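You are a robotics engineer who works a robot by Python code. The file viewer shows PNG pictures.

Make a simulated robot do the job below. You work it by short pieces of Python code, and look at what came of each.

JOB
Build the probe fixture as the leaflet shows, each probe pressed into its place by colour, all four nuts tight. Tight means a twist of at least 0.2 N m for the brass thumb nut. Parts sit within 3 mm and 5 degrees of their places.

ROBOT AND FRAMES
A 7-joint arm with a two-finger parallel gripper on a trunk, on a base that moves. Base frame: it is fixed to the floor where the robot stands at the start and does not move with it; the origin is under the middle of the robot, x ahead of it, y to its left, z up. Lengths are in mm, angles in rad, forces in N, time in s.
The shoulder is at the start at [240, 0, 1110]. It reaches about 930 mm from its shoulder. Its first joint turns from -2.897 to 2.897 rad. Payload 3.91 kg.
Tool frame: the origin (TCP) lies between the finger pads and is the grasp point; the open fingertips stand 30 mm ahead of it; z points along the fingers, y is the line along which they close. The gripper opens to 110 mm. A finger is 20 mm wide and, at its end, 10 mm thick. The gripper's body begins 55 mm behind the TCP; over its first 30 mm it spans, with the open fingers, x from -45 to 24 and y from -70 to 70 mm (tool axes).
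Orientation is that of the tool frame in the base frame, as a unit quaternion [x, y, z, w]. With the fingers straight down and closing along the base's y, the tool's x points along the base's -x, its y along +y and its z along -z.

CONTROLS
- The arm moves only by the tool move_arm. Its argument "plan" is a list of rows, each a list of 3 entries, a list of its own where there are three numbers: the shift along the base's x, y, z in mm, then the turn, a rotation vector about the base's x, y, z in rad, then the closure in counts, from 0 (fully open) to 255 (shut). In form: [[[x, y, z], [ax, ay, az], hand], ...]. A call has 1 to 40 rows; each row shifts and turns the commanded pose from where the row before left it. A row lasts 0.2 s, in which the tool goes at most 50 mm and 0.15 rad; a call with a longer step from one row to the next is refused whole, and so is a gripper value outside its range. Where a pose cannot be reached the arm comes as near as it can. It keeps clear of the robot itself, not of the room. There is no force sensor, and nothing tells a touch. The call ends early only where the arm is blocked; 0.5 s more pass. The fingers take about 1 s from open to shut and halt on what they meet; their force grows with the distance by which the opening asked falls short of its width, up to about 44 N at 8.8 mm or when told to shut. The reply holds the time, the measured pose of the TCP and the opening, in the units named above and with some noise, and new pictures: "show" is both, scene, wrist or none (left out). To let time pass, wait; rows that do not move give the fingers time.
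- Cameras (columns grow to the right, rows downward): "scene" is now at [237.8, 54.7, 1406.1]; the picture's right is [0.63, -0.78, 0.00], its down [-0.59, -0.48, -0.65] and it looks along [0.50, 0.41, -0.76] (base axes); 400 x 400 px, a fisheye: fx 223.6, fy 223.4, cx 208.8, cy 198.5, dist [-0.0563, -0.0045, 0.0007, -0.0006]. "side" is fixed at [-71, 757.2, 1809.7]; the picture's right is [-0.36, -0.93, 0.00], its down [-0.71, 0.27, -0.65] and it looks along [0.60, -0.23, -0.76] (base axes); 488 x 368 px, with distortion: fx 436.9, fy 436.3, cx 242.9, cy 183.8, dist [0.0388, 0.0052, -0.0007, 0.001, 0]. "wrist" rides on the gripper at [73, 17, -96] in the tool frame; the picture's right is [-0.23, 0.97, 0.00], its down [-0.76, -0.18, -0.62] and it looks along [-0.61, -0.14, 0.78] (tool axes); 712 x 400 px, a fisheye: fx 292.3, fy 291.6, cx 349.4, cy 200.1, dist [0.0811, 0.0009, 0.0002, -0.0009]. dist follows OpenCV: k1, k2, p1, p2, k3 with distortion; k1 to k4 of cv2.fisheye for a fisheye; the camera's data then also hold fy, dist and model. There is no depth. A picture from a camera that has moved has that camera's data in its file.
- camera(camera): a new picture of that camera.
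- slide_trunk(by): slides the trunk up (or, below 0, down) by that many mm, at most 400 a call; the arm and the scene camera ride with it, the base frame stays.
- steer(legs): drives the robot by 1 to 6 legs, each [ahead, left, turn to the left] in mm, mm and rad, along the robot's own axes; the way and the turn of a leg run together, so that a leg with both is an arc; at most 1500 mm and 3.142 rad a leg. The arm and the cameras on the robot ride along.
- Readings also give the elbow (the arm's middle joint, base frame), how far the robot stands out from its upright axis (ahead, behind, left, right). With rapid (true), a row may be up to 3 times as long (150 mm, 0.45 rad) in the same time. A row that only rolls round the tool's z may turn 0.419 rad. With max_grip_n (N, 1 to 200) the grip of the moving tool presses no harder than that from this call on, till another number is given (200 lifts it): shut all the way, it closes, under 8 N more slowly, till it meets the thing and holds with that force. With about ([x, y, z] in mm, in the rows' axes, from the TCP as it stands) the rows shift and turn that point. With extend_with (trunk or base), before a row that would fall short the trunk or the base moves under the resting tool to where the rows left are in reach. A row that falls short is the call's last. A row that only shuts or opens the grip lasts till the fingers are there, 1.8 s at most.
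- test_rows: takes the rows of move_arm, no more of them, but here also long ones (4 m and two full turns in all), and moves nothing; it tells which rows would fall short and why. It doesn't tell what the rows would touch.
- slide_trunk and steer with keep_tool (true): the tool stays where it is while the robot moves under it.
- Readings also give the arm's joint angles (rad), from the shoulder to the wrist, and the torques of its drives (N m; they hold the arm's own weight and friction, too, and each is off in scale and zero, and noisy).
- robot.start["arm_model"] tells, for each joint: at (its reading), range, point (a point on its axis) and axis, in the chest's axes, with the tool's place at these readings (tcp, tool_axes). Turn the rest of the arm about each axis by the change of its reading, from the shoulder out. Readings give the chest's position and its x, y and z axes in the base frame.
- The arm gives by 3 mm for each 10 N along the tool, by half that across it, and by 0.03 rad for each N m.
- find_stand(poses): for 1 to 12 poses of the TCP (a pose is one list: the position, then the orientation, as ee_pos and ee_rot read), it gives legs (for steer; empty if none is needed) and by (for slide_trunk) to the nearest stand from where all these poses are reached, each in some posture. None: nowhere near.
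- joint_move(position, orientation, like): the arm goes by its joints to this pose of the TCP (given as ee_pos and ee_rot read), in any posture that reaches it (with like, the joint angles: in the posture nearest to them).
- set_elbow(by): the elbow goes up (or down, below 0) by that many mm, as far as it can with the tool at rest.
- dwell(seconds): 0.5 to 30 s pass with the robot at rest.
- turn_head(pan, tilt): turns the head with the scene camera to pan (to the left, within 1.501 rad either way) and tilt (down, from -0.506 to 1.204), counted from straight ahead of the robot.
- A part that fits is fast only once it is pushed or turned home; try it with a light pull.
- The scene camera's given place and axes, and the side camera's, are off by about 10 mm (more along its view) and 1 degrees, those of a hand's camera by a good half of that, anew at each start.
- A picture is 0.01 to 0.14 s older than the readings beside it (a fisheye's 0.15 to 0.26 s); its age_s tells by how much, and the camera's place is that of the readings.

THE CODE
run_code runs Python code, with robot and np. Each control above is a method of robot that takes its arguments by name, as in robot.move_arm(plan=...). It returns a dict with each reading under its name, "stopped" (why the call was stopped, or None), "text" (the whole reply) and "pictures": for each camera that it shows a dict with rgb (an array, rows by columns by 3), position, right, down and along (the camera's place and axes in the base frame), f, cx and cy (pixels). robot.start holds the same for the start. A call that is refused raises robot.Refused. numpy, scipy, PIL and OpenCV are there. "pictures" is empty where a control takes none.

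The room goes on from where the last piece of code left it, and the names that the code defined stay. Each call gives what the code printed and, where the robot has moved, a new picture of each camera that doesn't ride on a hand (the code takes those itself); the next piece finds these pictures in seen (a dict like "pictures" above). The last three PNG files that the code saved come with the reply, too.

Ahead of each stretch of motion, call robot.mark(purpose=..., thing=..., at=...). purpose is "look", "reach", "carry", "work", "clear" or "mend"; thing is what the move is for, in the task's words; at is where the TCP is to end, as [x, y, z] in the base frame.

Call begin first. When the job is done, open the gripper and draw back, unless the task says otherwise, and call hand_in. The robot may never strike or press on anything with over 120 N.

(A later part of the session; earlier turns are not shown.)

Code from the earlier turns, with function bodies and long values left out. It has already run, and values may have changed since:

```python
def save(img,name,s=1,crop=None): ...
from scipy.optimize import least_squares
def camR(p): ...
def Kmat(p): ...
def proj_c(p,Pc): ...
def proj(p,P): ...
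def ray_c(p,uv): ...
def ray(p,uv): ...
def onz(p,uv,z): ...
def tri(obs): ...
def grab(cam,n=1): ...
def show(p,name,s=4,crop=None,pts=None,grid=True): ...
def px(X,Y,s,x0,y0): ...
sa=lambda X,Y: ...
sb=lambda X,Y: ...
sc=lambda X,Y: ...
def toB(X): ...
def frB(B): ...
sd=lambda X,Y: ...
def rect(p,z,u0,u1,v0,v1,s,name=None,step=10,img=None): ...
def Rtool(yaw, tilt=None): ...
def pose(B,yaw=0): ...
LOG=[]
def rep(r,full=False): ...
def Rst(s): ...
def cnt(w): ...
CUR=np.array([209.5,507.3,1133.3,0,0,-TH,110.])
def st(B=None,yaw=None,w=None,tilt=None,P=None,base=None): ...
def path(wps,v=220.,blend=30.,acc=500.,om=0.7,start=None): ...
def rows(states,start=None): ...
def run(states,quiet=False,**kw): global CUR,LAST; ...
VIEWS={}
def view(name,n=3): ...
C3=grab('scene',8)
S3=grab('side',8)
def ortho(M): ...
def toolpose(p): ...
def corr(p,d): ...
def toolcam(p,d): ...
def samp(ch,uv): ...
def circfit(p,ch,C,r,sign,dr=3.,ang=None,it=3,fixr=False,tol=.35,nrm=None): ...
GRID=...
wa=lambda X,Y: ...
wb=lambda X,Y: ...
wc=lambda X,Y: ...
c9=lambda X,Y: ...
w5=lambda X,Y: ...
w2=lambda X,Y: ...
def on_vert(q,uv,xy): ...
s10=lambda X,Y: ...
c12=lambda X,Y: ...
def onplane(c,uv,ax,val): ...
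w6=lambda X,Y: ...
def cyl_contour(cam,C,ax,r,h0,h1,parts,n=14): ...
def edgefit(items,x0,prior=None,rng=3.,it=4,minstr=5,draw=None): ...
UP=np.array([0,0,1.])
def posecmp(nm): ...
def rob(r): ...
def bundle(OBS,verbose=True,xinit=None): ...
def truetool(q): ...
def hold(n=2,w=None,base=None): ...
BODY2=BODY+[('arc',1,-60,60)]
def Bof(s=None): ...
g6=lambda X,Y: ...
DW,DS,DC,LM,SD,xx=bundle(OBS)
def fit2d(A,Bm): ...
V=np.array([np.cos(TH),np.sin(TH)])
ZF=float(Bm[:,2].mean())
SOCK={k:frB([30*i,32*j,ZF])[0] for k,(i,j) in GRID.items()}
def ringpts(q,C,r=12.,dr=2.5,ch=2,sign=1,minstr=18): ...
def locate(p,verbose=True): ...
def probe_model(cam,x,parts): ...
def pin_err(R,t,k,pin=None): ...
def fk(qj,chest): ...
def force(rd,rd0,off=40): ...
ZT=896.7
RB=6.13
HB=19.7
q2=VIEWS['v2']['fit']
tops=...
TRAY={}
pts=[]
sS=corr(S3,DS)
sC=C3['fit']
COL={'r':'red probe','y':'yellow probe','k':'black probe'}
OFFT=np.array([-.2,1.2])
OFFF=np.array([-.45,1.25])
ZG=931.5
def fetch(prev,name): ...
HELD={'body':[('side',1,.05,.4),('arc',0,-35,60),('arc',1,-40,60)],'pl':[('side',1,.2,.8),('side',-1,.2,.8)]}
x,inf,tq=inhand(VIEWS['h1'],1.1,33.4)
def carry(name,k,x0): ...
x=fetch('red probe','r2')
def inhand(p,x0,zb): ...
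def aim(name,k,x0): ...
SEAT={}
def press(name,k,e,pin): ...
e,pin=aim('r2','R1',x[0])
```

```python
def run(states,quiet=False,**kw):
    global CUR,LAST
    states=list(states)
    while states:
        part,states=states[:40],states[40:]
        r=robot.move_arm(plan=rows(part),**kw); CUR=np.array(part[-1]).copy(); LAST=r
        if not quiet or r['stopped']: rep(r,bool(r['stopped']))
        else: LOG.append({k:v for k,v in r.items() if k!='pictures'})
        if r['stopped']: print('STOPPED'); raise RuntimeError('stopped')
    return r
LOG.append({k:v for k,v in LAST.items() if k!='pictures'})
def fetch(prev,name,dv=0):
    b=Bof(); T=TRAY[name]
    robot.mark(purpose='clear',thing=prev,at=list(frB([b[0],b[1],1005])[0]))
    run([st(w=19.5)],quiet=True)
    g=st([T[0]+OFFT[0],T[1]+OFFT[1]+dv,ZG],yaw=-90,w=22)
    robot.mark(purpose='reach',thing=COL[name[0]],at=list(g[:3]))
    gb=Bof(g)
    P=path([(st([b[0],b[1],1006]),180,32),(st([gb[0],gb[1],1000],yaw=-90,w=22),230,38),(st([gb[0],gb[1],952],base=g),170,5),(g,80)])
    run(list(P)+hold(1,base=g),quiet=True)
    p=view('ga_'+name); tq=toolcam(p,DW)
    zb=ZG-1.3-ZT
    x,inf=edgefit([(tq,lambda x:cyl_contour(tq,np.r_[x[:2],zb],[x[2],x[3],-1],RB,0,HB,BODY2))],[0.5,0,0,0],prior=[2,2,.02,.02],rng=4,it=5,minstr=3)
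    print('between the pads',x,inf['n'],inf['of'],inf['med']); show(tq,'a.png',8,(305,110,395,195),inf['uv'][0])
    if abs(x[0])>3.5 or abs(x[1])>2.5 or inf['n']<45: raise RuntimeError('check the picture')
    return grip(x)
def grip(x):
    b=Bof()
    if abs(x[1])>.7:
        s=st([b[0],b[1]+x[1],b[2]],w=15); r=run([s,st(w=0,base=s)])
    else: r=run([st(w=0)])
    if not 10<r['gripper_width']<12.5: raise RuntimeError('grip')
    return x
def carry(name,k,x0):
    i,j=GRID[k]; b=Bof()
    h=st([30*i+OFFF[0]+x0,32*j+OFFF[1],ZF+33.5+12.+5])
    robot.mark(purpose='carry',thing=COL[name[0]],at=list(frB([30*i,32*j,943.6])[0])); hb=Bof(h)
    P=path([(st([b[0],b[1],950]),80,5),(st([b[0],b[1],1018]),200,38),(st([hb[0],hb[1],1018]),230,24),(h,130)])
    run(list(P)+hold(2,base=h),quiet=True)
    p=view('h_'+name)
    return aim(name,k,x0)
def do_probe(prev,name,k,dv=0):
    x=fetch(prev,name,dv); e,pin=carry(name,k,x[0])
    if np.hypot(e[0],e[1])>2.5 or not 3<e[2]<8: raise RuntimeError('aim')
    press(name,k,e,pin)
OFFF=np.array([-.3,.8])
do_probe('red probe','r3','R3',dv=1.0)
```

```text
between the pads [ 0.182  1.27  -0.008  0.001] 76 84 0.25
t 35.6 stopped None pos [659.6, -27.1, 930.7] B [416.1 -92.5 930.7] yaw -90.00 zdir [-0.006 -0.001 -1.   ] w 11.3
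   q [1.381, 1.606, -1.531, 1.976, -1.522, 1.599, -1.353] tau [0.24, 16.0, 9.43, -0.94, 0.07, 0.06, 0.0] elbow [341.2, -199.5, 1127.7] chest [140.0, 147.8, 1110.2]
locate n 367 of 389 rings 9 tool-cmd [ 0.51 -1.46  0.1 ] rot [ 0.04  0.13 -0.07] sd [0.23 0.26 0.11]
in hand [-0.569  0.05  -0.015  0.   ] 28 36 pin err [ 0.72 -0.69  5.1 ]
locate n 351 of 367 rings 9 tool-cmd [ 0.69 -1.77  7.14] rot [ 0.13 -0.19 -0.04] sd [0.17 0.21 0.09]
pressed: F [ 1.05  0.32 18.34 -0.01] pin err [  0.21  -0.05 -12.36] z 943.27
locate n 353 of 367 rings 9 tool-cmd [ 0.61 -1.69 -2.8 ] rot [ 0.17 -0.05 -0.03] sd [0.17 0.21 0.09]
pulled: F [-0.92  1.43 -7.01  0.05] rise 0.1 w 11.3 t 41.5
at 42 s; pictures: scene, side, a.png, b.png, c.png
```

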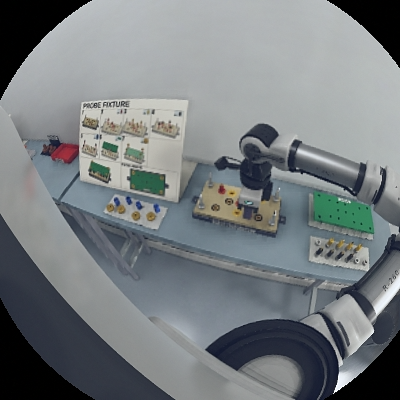

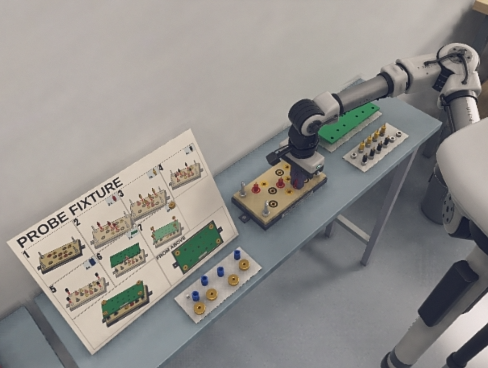

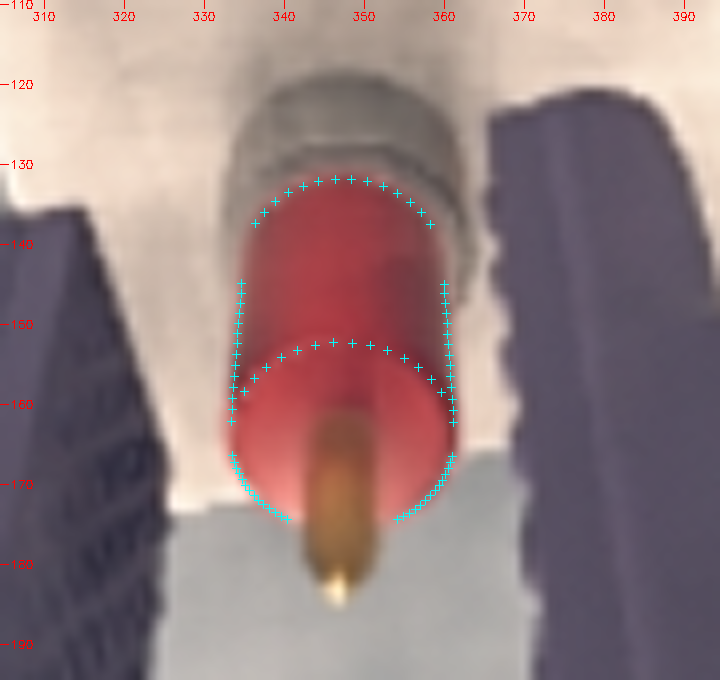

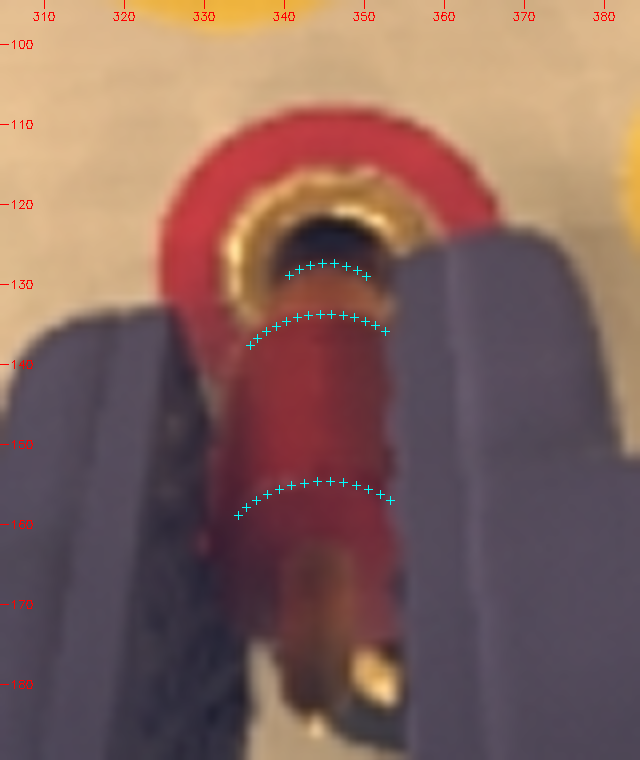

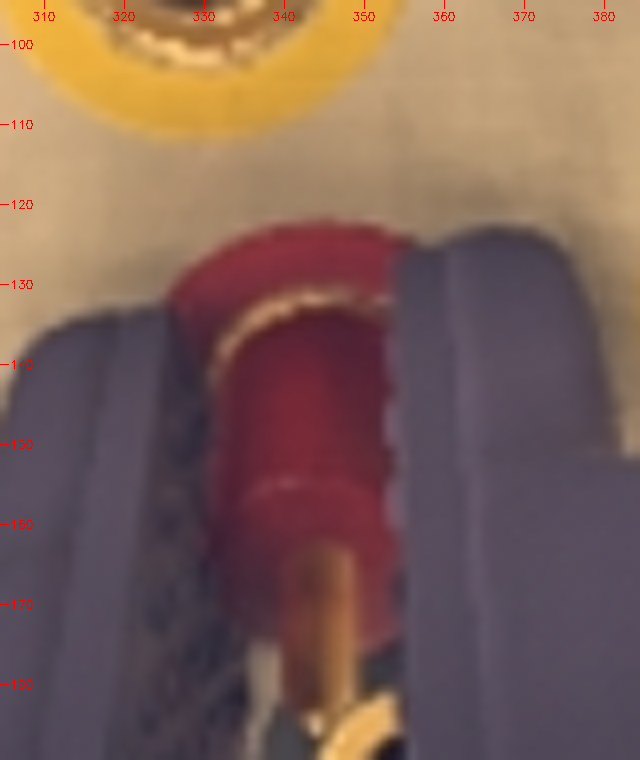

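```python
dvf=lambda n:0.6+(TRAY[n][0]-245)*0.009
do_probe('red probe','y1','Y1',dv=dvf('y1'))
OFFF=np.array([-.4,1.1])
do_probe('yellow probe','y2','Y4',dv=dvf('y2'))
```

```text
between the pads [ 2.967  1.337 -0.03  -0.019] 67 84 0.19
t 45.6 stopped None pos [645.4, 112.3, 930.8] B [281.3 -54.4 930.8] yaw -89.91 zdir [-0.004 -0.002 -1.   ] w 11.3
   q [1.161, 1.688, -1.56, 2.142, -1.464, 1.52, -0.969] tau [0.16, 14.81, 9.02, -1.43, 0.04, -0.07, -0.02] elbow [417.9, -167.9, 1152.8] chest [139.6, 148.6, 1107.9]
locate n 314 of 344 rings 9 tool-cmd [ 1.52 -1.12 -0.1 ] rot [-0.03  0.05 -0.02] sd [0.22 0.21 0.11]
in hand [ 3.754  0.05  -0.017  0.   ] 20 36 pin err [ 0.24 -0.31  4.9 ]
locate n 278 of 312 rings 8 tool-cmd [-0.87 -1.91 17.42] rot [ 0.31 -0.44  0.1 ] sd [0.22 0.2  0.11]
pressed: F [-1.1  -0.94 37.28  0.09] pin err [-2.5  -0.34 -2.07] z 953.56
Traceback (most recent call last):
  File "code35", line 3, in <module>
    do_probe('red probe','y1','Y1',dv=dvf('y1'))
    ~~~~~~~~^^^^^^^^^^^^^^^^^^^^^^^^^^^^^^^^^^^^
  File "code34", line 46, in do_probe
    press(name,k,e,pin)
    ~~~~~^^^^^^^^^^^^^^
  File "code33", line 25, in press
    if e1[2]>-10.3 or e1[2]<-13.7: show(p,'c.png',8,(305,95,385,190)); raise RuntimeError('depth')
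                                                                       ^^^^^^^^^^^^^^^^^^^^^^^^^^^
RuntimeError: depth
at 50 s; pictures: scene, side, a.png, b.png, c.png
```

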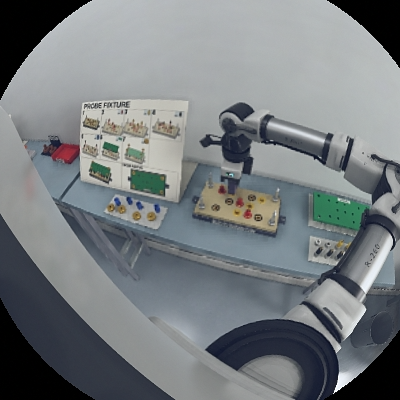

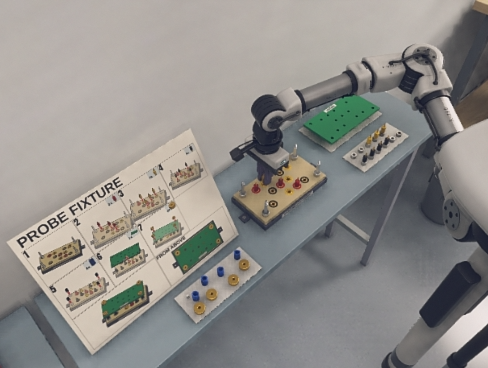

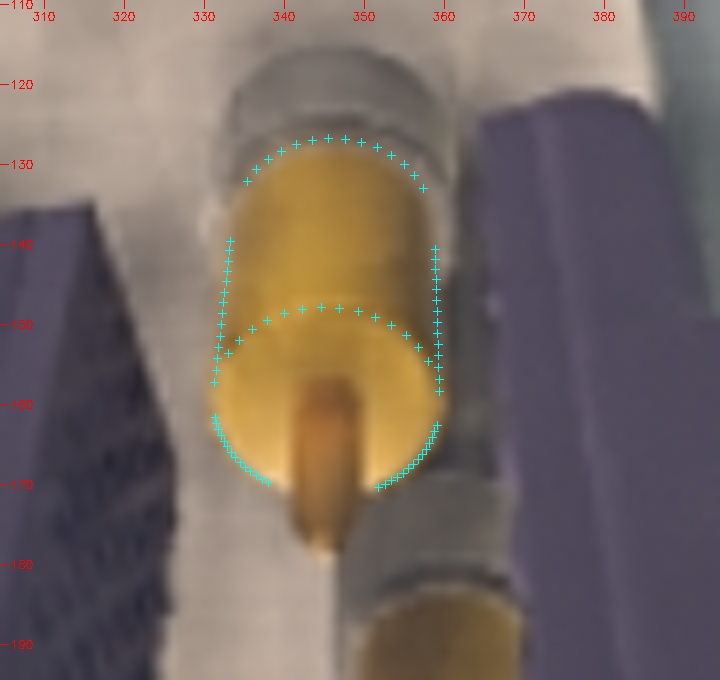

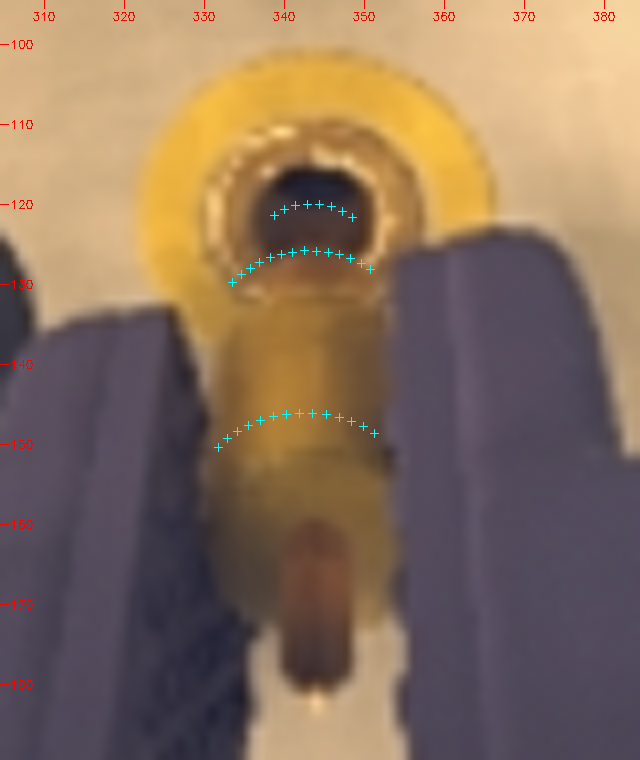

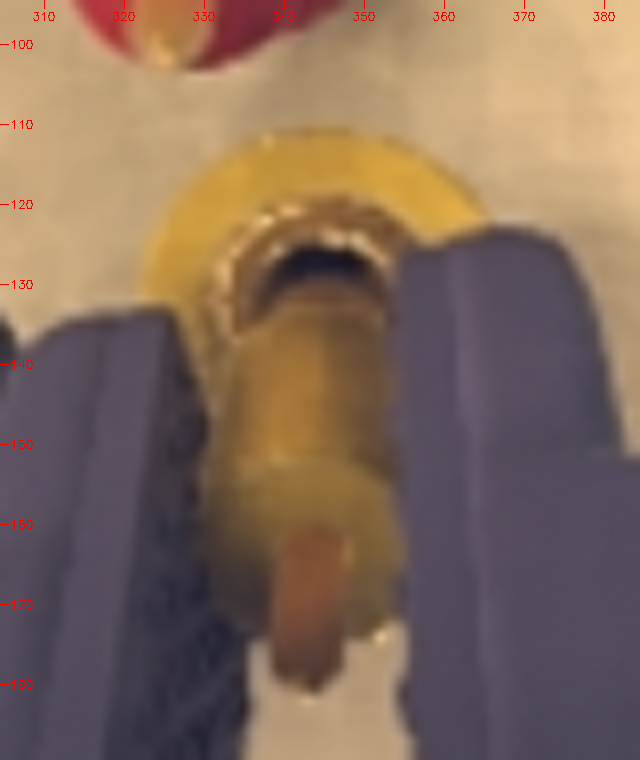

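```python
b=Bof(); s=st([b[0]-2.5,b[1],960.5])
robot.mark(purpose='mend',thing='yellow probe',at=list(s[:3]))
run(list(path([(st([b[0],b[1],958]),50,2),(s,30)]))+hold(2,base=s))
p=view('m_y1',5); q,R,t=locate(p)
show(p,'a.png',12,(315,105,380,190)); show(VIEWS['h_y1'],'b.png',12,(315,105,380,190))
```

```text
t 51.6 stopped None pos [611.5, 432.1, 961.5] B [-28.6  31.9 961.5] yaw -90.00 zdir [-0.003 -0.001 -1.   ] w 11.3
   q [0.314, 1.834, -1.607, 1.916, -1.332, 1.45, -0.365] tau [-0.12, 16.37, 9.2, -2.28, 0.05, 0.0, 0.02] elbow [580.5, 73.6, 1202.1] chest [140.6, 147.0, 1109.2]
locate n 283 of 327 rings 9 tool-cmd [ 0.89 -1.39  0.55] rot [ 0.02 -0.03  0.01] sd [0.23 0.21 0.12]
at 52 s; pictures: scene, side, a.png, b.png
```

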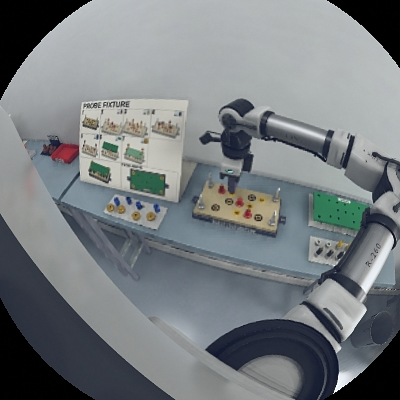

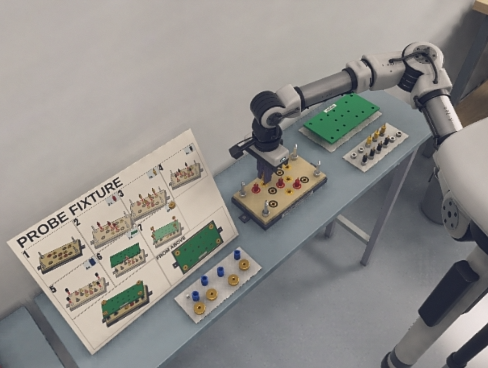

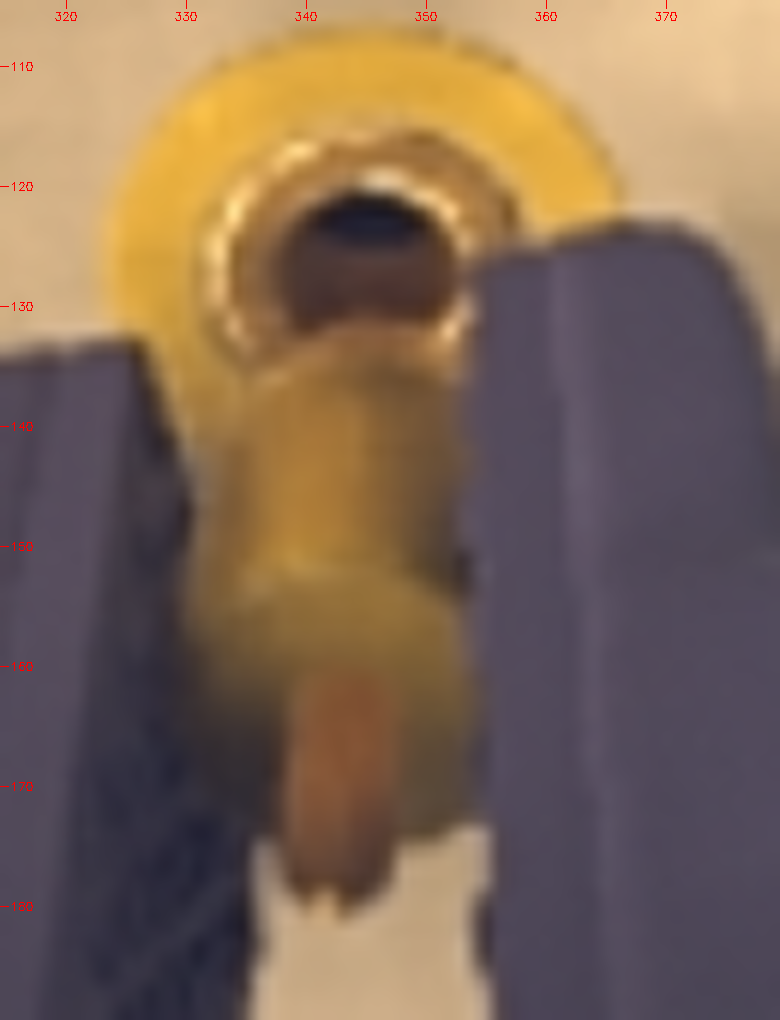

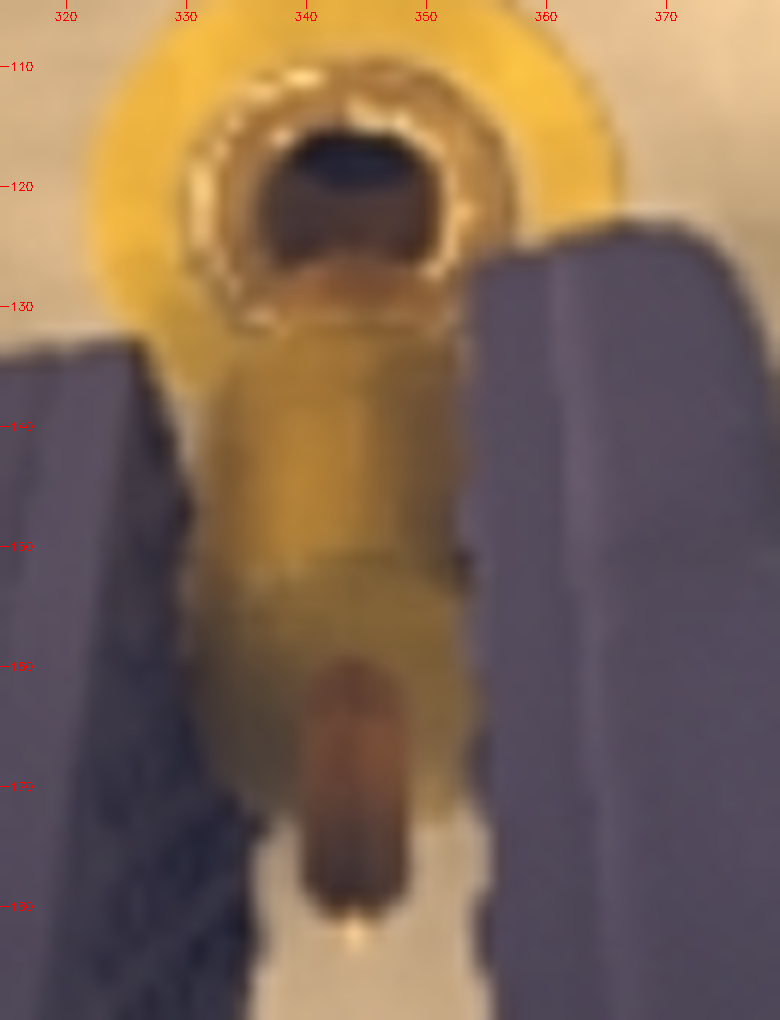

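```python
tq=toolcam(VIEWS['m_y1'],DW)
def feats(x,z,a):
    C=np.array([x,0.05,z]); ax=np.array([np.sin(a),0,-np.cos(a)])
    def arc(r,h,deg): return cyl_contour(tq,C,ax,r,h,h,[('arc',0,deg,deg)],n=1)[0][0]
    return proj(tq,[arc(3.9,-11.7,0),arc(RB,0,0),arc(RB,HB,0),arc(1.9,HB,0),arc(1.5,HB+12.5,180),arc(RB,HB,220)])
f0=feats(1.0,33.5,0); print(f0)
d=np.array([5.5,3.0,.8,.6,-.7,1.4])
s=least_squares(lambda x:np.r_[((feats(*x)-f0)[:,1]-d)/.35,(x[1]-33.0)/1.0],[0,33,.05]); print(s.x,np.degrees(s.x[2]),s.fun.round(1))
def mfull(x,cam):
    C=np.array([x[0],0.05,x[1]]); ax=np.array([np.sin(x[2]),0,-np.cos(x[2])])
    o=[cyl_contour(cam,C,ax,RB,0,HB,[('arc',0,-35,50),('arc',1,-35,50),('arc',1,208,228)]),cyl_contour(cam,C,ax,3.9,-11.7,0,[('arc',0,-40,40)],n=10),cyl_contour(cam,C,ax,1.9,HB,HB+12,[('arc',0,-60,60),('side',1,.3,.9),('side',-1,.3,.9)],n=8)]
    return [np.vstack([a[i] for a in o]) for i in range(3)]
for nm,x0,fn in [('m_y1',s.x,'a.png'),('h_y1',[1,33.5,0],'b.png')]:
    c=toolcam(VIEWS[nm],DW); x,inf=edgefit([(c,lambda x:mfull(x,c))],x0,prior=[.6,.4,.02],rng=1.8,minstr=3); print(nm,x,np.degrees(x[2]),inf['n'],inf['of'])
    show(c,fn,12,(315,105,380,190),inf['uv'][0])
    if nm=='m_y1': XT=x
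```

```text
[[345.029 125.029]
 [344.874 130.853]
 [344.351 150.907]
 [344.133 159.431]
 [343.554 182.61 ]
 [352.667 172.344]]
[-1.023 33.3    0.082] 4.681373762123172 [-1.4  1.4 -0.9  0.6 -0.6  0.9  0.3]
m_y1 [-0.396 31.561  0.112] 6.388883929344129 59 76
h_y1 [ 0.568 34.208  0.004] 0.25658258860359656 61 76
at 52 s; pictures: a.png, b.png
```

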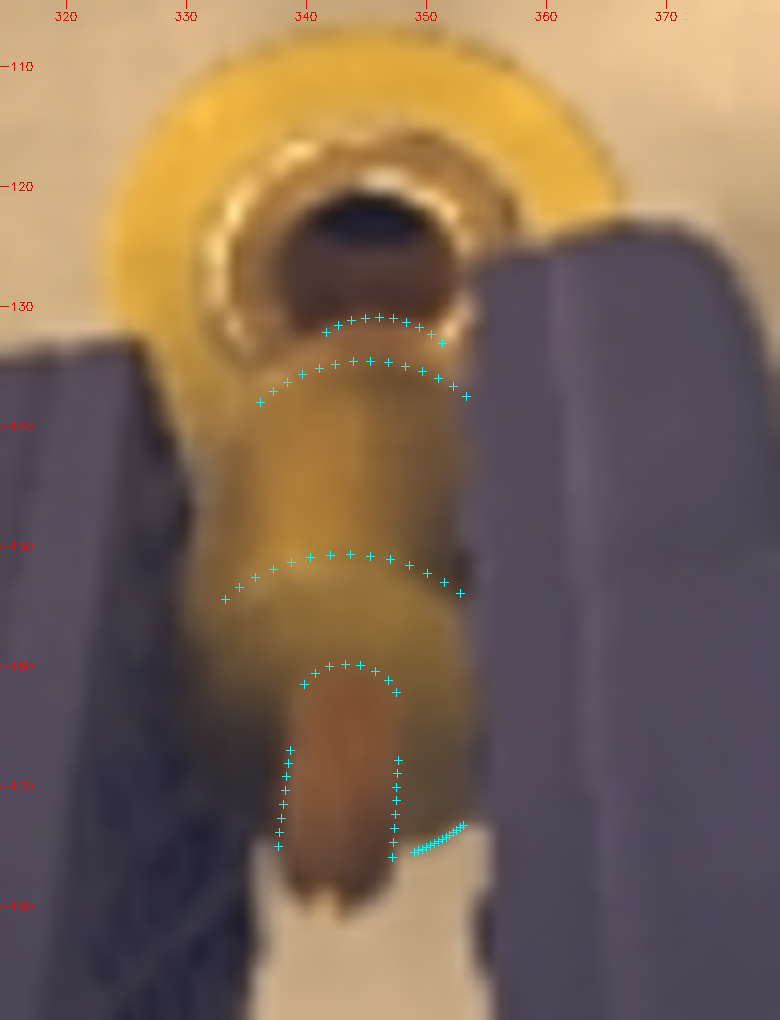

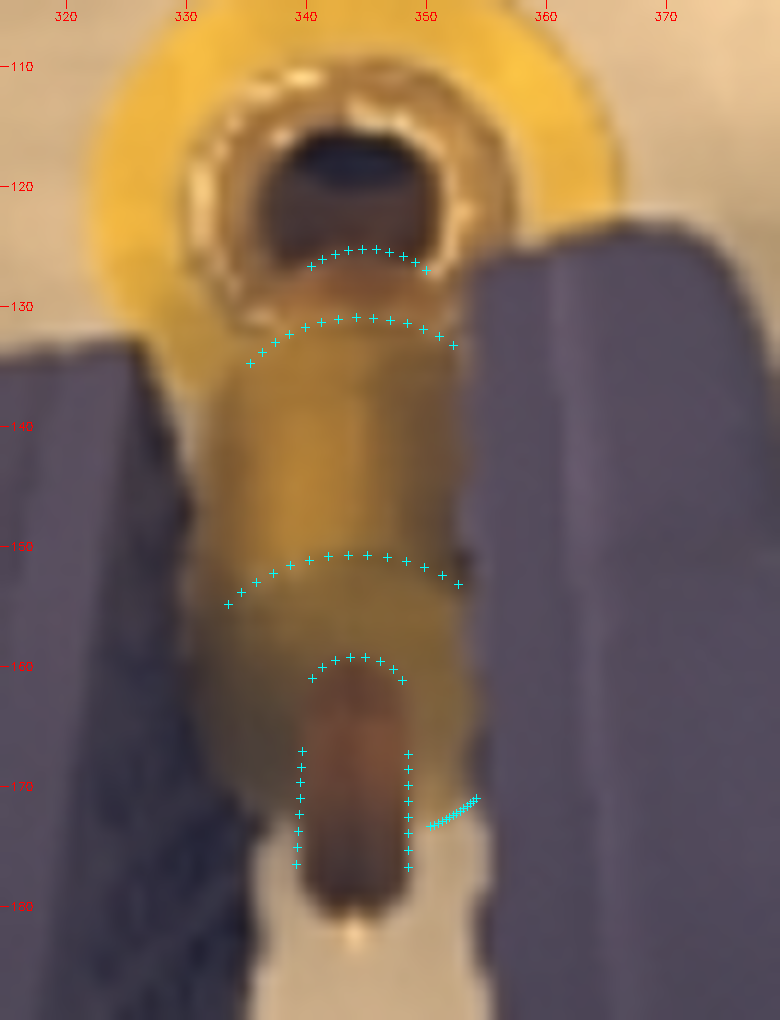

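```python
a=0.097; pin=np.array([-0.55-12*np.sin(a),0.05,32+12*np.cos(a)])
q,R,t=locate(VIEWS['m_y1']); off=t-CUR[:3]
s=st(tilt=a*V); s[:3]=SOCK['Y1']+[0,0,2.5]-Rst(s).apply(pin)-off
run(list(path([s],v=25,om=.25))+hold(2,base=s))
p=view('m2_y1',5); q,R,t=locate(p); e=pin_err(R,t,'Y1',pin); print(e,R@np.array([np.sin(a),0,-np.cos(a)]))
show(p,'a.png',12,(315,105,380,190))
```

```text
locate n 283 of 327 rings 9 tool-cmd [ 0.89 -1.39  0.55] rot [ 0.02 -0.03  0.01] sd [0.23 0.21 0.12]
t 52.7 stopped None pos [612.6, 431.4, 956.4] B [-27.5  32.6 956.4] yaw -89.98 zdir [-0.037  0.091 -0.995] w 11.3
   q [0.37, 1.777, -1.578, 1.937, -1.34, 1.401, -0.393] tau [-0.06, 16.32, 9.2, -2.33, 0.11, -0.02, 0.0] elbow [580.1, 53.1, 1180.5] chest [140.2, 149.0, 1108.5]
locate n 270 of 295 rings 8 tool-cmd [ 0.3  -1.86  0.34] rot [ 0.12 -0.02  0.03] sd [0.25 0.22 0.12]
[-0.672 -0.415  2.291] [-0.    -0.002  1.   ]
at 53 s; pictures: scene, side, a.png
```

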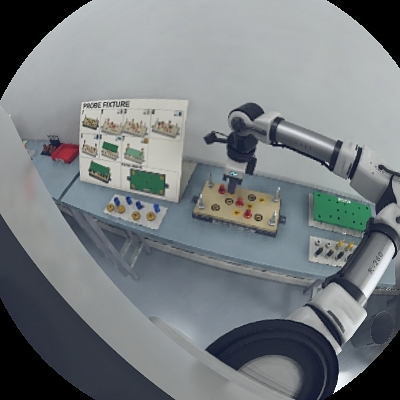

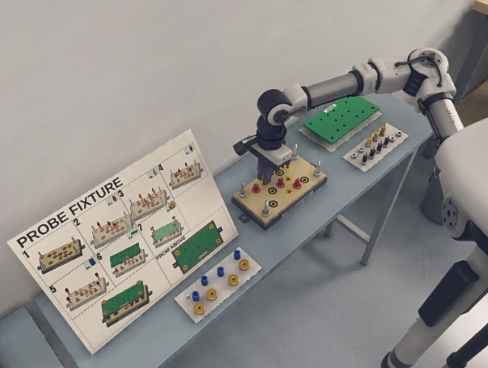

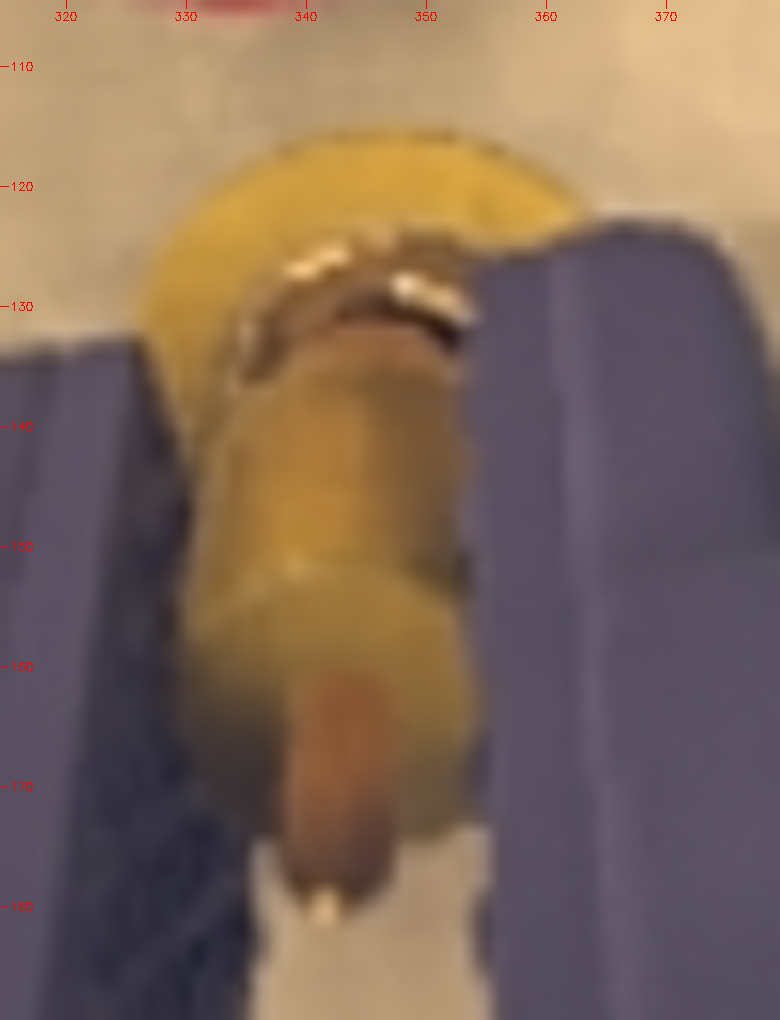

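```python
robot.mark(purpose='work',thing='yellow probe',at=list(frB([-28,33,942])[0]))
rd0=LOG[-1]; b=Bof(); u,v=b[0]+.45,b[1]+.45; zs=b[2]-e[2]-12+.3
s=st([u,v,zs+1])
run(list(path([(st([u,v,b[2]-1]),15,.5),(s,20)]))+hold(1,base=s)); print(force(LOG[-1],rd0))
p=view('m3_y1'); q,R,t=locate(p); e1=pin_err(R,t,'Y1',pin); print(e1,t[2])
if e1[2]<-7:
    s=st([u,v,zs-7.5]); run(list(path([s],v=18))+hold(1,base=s)); print(force(LOG[-1],rd0))
    p=view('m4_y1'); q,R,t=locate(p); e1=pin_err(R,t,'Y1',pin); print(e1,t[2]); z1=t[2]
    show(p,'b.png',10,(315,105,380,190))
    s=st([u+e1[0]*.3,v+e1[1]*.5,t[2]+2.9]); run(list(path([s],v=30))+hold(2,base=s)); print(force(LOG[-1],rd0))
    p=view('m5_y1'); q,R,t=locate(p); print('rise',t[2]-z1)
show(p,'a.png',10,(315,105,380,190))
```

```text
t 53.9 stopped None pos [612.0, 430.1, 945.0] B [-26.5  31.6 945. ] yaw -90.07 zdir [-0.034  0.088 -0.996] w 11.3
   q [0.367, 1.766, -1.599, 1.941, -1.363, 1.388, -0.389] tau [-1.32, 13.01, 6.76, -0.63, 0.38, -0.63, -0.01] elbow [582.0, 50.6, 1176.9] chest [139.8, 148.5, 1108.7]
[3.65 0.37 9.27 0.01]
locate n 270 of 287 rings 8 tool-cmd [ 0.6  -1.79  3.46] rot [-0.13 -0.16 -0.03] sd [0.22 0.19 0.11]
[ 0.296  0.135 -7.59 ] 946.458158192151
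t 54.7 stopped None pos [613.6, 431.4, 942.1] B [-27.1  33.6 942.1] yaw -89.82 zdir [-0.039  0.089 -0.995] w 11.3
   q [0.365, 1.759, -1.607, 1.939, -1.368, 1.382, -0.393] tau [-0.6, 12.41, 4.47, -1.32, -0.4, -0.62, -0.01] elbow [582.3, 53.1, 1176.0] chest [139.2, 146.7, 1109.3]
[ 2.86 -2.5  15.03  0.01]
locate n 255 of 268 rings 7 tool-cmd [ 0.75 -1.67  6.72] rot [-0.04  0.01  0.02] sd [0.22 0.19 0.12]
[  0.339   0.151 -12.82 ] 941.2219541841098
t 55.6 stopped None pos [613.8, 431.6, 942.2] B [-27.2  33.8 942.2] yaw -89.93 zdir [-0.043  0.087 -0.995] w 11.3
   q [0.365, 1.761, -1.606, 1.937, -1.363, 1.386, -0.393] tau [-0.18, 16.95, 11.57, -3.26, -0.32, -0.7, -0.01] elbow [580.9, 55.8, 1175.0] chest [139.6, 148.0, 1107.3]
[ 1.6  -2.66 -3.57  0.01]
locate n 254 of 268 rings 7 tool-cmd [ 0.57 -1.59 -2.87] rot [-0.28  0.22  0.04] sd [0.21 0.19 0.12]
rise 0.02781553496106426
at 56 s; pictures: scene, side, b.png, a.png
```

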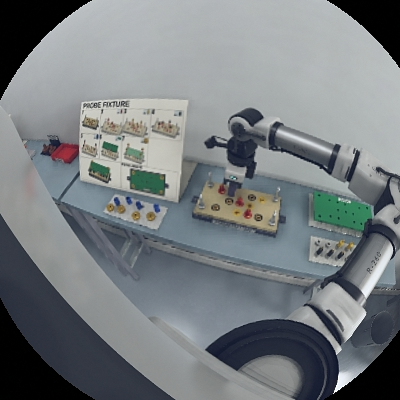

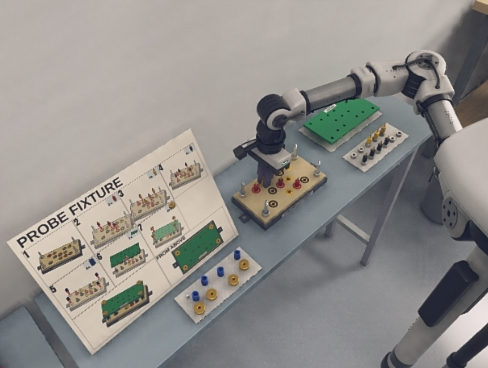

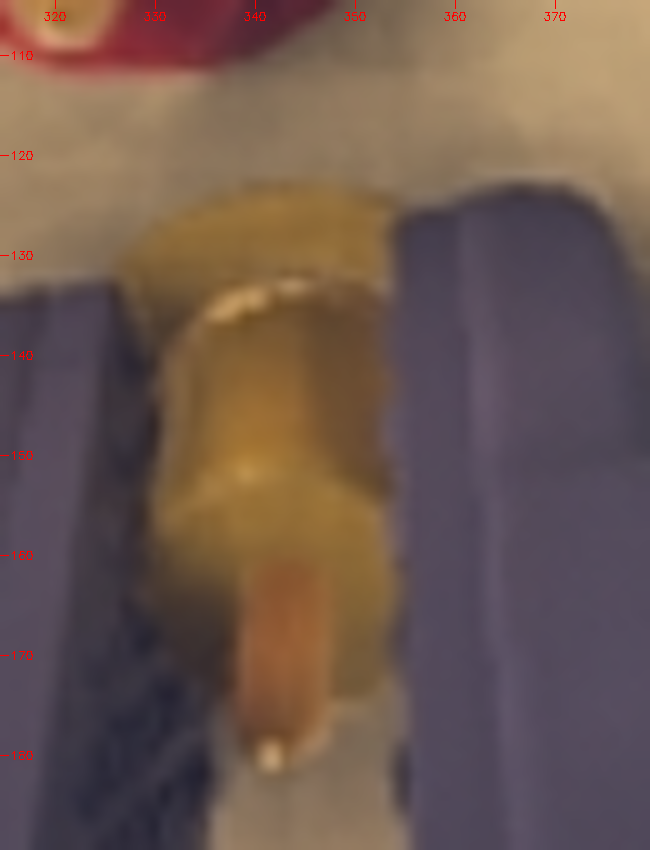

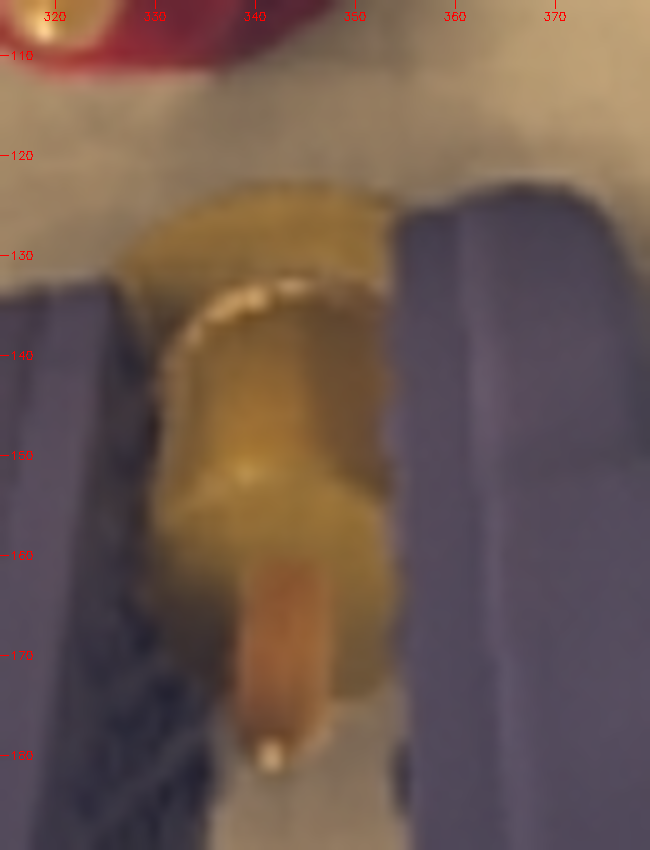

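```python
def score(cam,P,T):
    uv=proj(cam,P); t=proj(cam,P+T*.1)-uv; t/=np.linalg.norm(t,axis=1)[:,None]; n=np.c_[-t[:,1],t[:,0]]
    g=0
    for c in range(3):
        im=cam['rgb'][...,c].astype(np.float32); g=g+(np.log(samp(im,uv+n*.9)+15)-np.log(samp(im,uv-n*.9)+15))**2
    return np.minimum(np.sqrt(g),.35).mean()
def inhand(p,x0,zb):
    tq=toolcam(p,DW)
    def m(x):
        C=np.r_[x[0],0.05,zb]; ax=np.array([x[1],0,-1.]); ax/=np.linalg.norm(ax)
        o=[cyl_contour(tq,C,ax,RB,0,HB,[('arc',0,-35,50),('arc',1,-35,50)]),cyl_contour(tq,C,ax,3.9,-11.7,0,[('arc',0,-40,40)],n=14),cyl_contour(tq,C,ax,1.9,HB,HB+12,[('arc',0,-50,50)],n=8),cyl_contour(tq,C,ax,RB,0,HB,[('arc',1,210,226)],n=6)]
        return [np.vstack([a[i] for a in o]) for i in range(3)]
    xs=np.arange(-3.5,4.5,.1); sc_=np.array([score(tq,*m([x,0])[:2]) for x in xs]); xb=xs[sc_.argmax()]
    second=sc_[np.abs(xs-xb)>1].max()
    x,inf=edgefit([(tq,m)],[xb,0],prior=[.3,.004],rng=1.8,minstr=3); inf['peak']=(round(xb,1),round(sc_.max(),3),round(second,3))
    return np.array([x[0],0.05,x[1],0]),inf,tq
for nm in('h1','h_r2','h_r3','h_y1'):
    x,inf,tq=inhand(VIEWS[nm],0,33.5); print(nm,x,inf['n'],inf['of'],inf['peak'])
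def aim(name,k,x0):
    p=VIEWS['h_'+name]; q,R,t=locate(p); zb=ZG-1.3-ZT
    x,inf,tq=inhand(p,x0,zb); pin=np.array([x[0]-12*x[2],x[1],zb+12])
    e=pin_err(R,t,k,pin); print('in hand',x,inf['n'],inf['of'],inf['peak'],'pin err',e.round(2))
    an=np.radians(np.arange(0,360,15)); ring=proj(q,SOCK[k]+12*np.c_[np.cos(an),np.sin(an),0*an])
    show(tq,'b.png',9,(305,95,385,190),np.vstack([inf['uv'][0],ring]))
    return e,pin
def fetch(prev,name,dv=0):
    b=Bof(); T=TRAY[name]
    robot.mark(purpose='clear',thing=prev,at=list(frB([b[0],b[1],1005])[0]))
    run([st(w=19.5)],quiet=True)
    g=st([T[0]+OFFT[0],T[1]+OFFT[1]+dv,ZG],yaw=-90,w=22,tilt=[0,0])
    robot.mark(purpose='reach',thing=COL[name[0]],at=list(g[:3]))
    gb=Bof(g)
    P=path([(st([b[0],b[1],1006]),180,32),(st([gb[0],gb[1],1000],base=g),230,38),(st([gb[0],gb[1],952],base=g),170,5),(g,70)])
    run(list(P)+hold(2,base=g),quiet=True)
    p=view('ga_'+name); tq=toolcam(p,DW)
    zb=ZG-1.3-ZT
    x,inf=edgefit([(tq,lambda x:cyl_contour(tq,np.r_[x[:2],zb],[x[2],x[3],-1],RB,0,HB,BODY2))],[0.5,0,0,0],prior=[2,2,.01,.01],rng=4,it=5,minstr=3)
    print('between the pads',x,inf['n'],inf['of'],inf['med']); show(tq,'a.png',7,(305,110,395,195),inf['uv'][0])
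    if abs(x[0])>3.5 or abs(x[1])>2.5 or inf['n']<45: raise RuntimeError('check the picture')
    return grip(x)
OFFF=np.array([-.5,1.3])
x=fetch('yellow probe','y2',dvf('y2')+.3); e,pin=carry('y2','Y4',x[0])
```

```text
h1 [ 0.848  0.05  -0.002  0.   ] 37 56 (np.float64(0.5), np.float32(0.255), np.float32(0.221))
h_r2 [0.458 0.05  0.001 0.   ] 46 56 (np.float64(0.7), np.float32(0.247), np.float32(0.193))
h_r3 [-0.434  0.05   0.006  0.   ] 45 56 (np.float64(-0.2), np.float32(0.244), np.float32(0.204))
h_y1 [0.854 0.05  0.005 0.   ] 42 56 (np.float64(0.8), np.float32(0.218), np.float32(0.155))
between the pads [ 2.705  0.294 -0.059 -0.045] 68 84 0.21
t 60.9 stopped None pos [656.1, 80.7, 932.2] B [314.6 -56.1 932.2] yaw -90.00 zdir [ 0.002  0.003 -1.   ] w 11.5
   q [1.21, 1.686, -1.56, 2.091, -1.463, 1.52, -1.072] tau [-0.16, 15.02, 8.92, -1.66, 0.04, -0.08, 0.0] elbow [399.4, -175.1, 1149.6] chest [139.5, 148.0, 1107.5]
locate n 396 of 415 rings 10 tool-cmd [ 0.27 -1.84 -0.45] rot [-0.01 -0.05  0.07] sd [0.21 0.19 0.1 ]
in hand [1.398 0.05  0.007 0.   ] 34 56 (np.float64(1.8), np.float32(0.225), np.float32(0.192)) pin err [ 1.18 -0.46  4.55]
at 64 s; pictures: scene, side, a.png, b.png
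```

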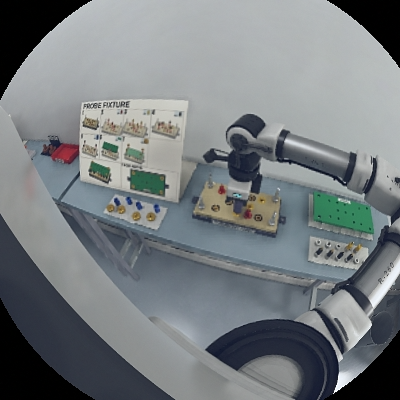

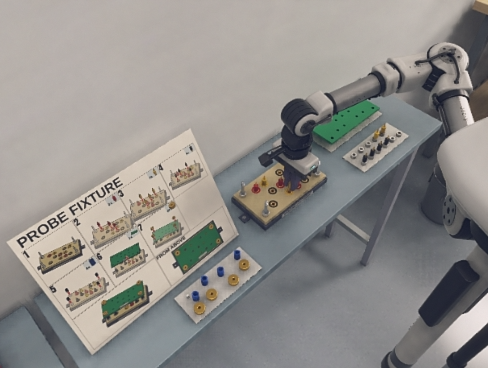

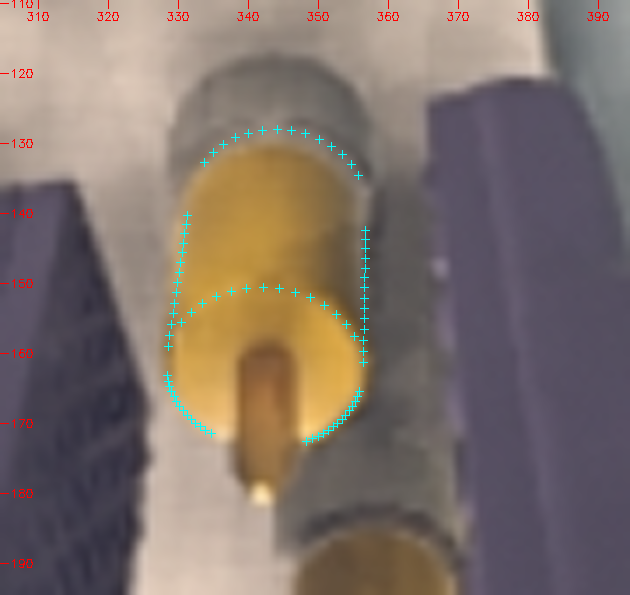

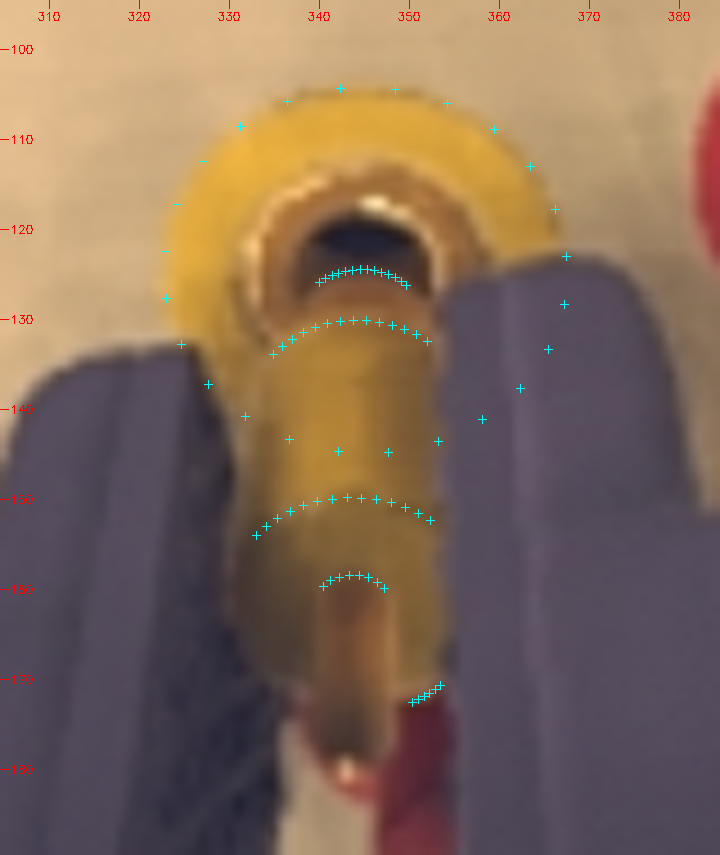

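```python
press('y2','Y4',e,pin)
_carry=carry
x=fetch('yellow probe','y3',dvf('y3')); e,pin=carry('y3','Y3',float(np.clip(x[0]+10*x[2],-1,1.3)))
```

```text
locate n 375 of 397 rings 10 tool-cmd [-0.17 -2.07  8.93] rot [ 0.18 -0.18  0.12] sd [0.18 0.16 0.09]
pressed: F [ 0.37 -1.22 21.7  -0.03] pin err [ -0.55  -0.07 -10.57] z 945.07
locate n 376 of 393 rings 10 tool-cmd [ 0.2  -1.78 -2.87] rot [0.04 0.09 0.12] sd [0.18 0.16 0.08]
pulled: F [-0.21 -0.86 -3.63 -0.06] rise 0.03 w 11.5 t 66.6
between the pads [ 0.604 -0.083 -0.007  0.001] 69 84 0.3
t 71.3 stopped None pos [667.2, 48.5, 931.4] B [348.6 -57.6 931.4] yaw -89.84 zdir [ 0.002 -0.004 -1.   ] w 11.3
   q [1.241, 1.641, -1.543, 2.03, -1.499, 1.567, -1.161] tau [0.11, 15.28, 9.19, -1.12, 0.06, 0.07, -0.02] elbow [387.4, -179.6, 1134.4] chest [141.0, 148.3, 1109.7]
locate n 335 of 359 rings 9 tool-cmd [ 2.13 -1.24 -0.45] rot [-0.12 -0.15  0.11] sd [0.24 0.28 0.09]
in hand [0.313 0.05  0.002 0.   ] 38 56 (np.float64(0.3), np.float32(0.222), np.float32(0.2)) pin err [2.   0.19 4.55]
at 75 s; pictures: scene, side, c.png, a.png, b.png
```

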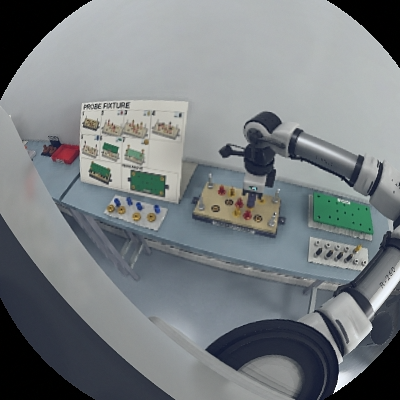

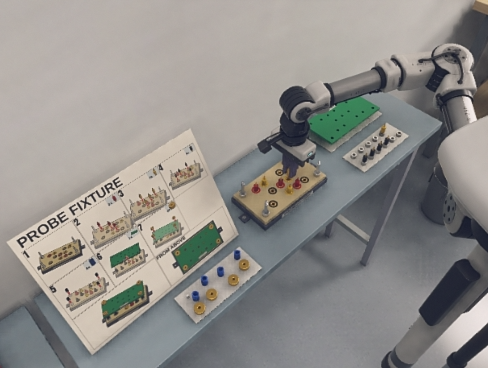

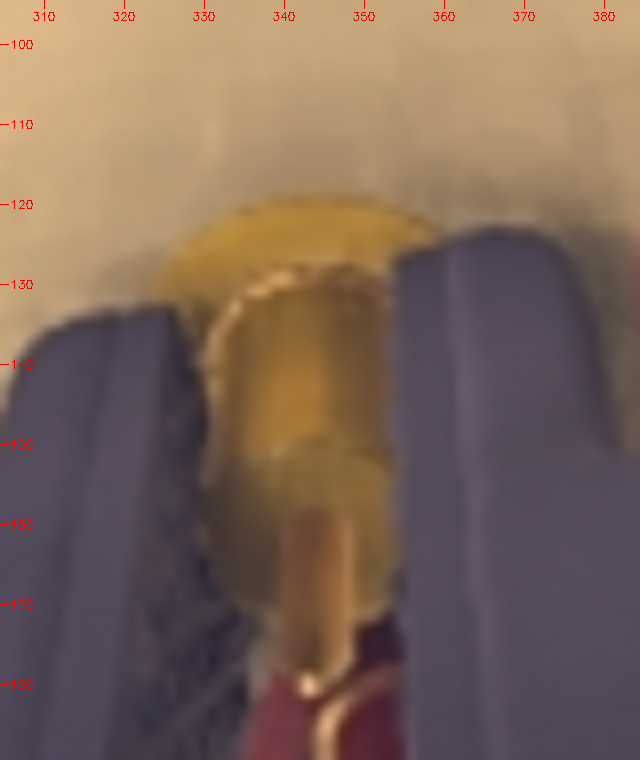

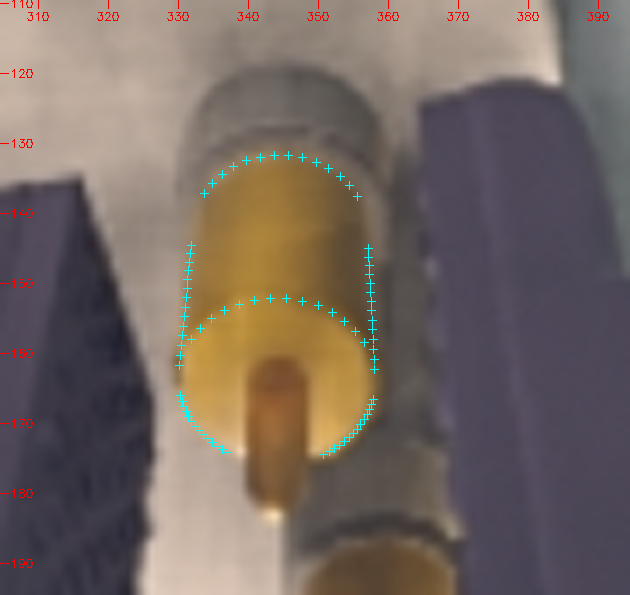

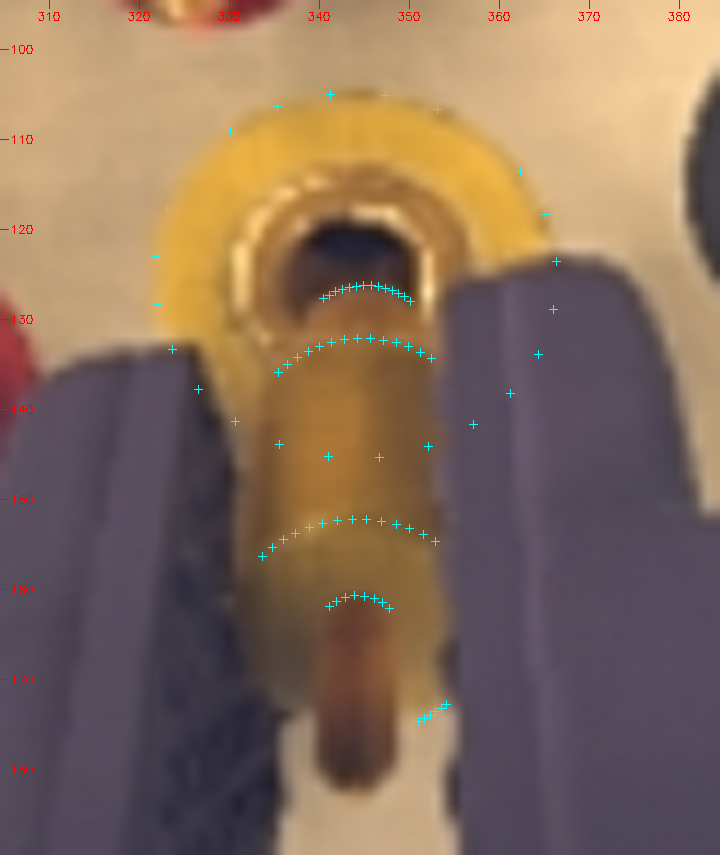

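```python
print(toB(LOG[-1]['ee_pos'])-Bof(),toB(toolpose(VIEWS['h_y3'])[1])-Bof(),LOG[-1]['chest position'])
def recheck(name,k,e):
    b=Bof(); s=st([b[0]-e[0],b[1]-e[1],b[2]-e[2]+2.2]); run(list(path([s],v=22))+hold(2,base=s),quiet=True)
    view('h_'+name); return aim(name,k,0)
e,pin=recheck('y3','Y3',e)
```

```text
[[ 1.889 -1.118 -0.437]] [[ 2.762 -0.605 -1.036]] [139.4, 147.1, 1113.3]
locate n 307 of 339 rings 8 tool-cmd [ 2.23 -1.44 -0.46] rot [-0.11 -0.08  0.14] sd [0.24 0.28 0.09]
in hand [0.213 0.05  0.    0.   ] 41 56 (np.float64(0.4), np.float32(0.221), np.float32(0.175)) pin err [ 0.15 -0.25  2.19]
at 75 s; pictures: scene, side, b.png
```

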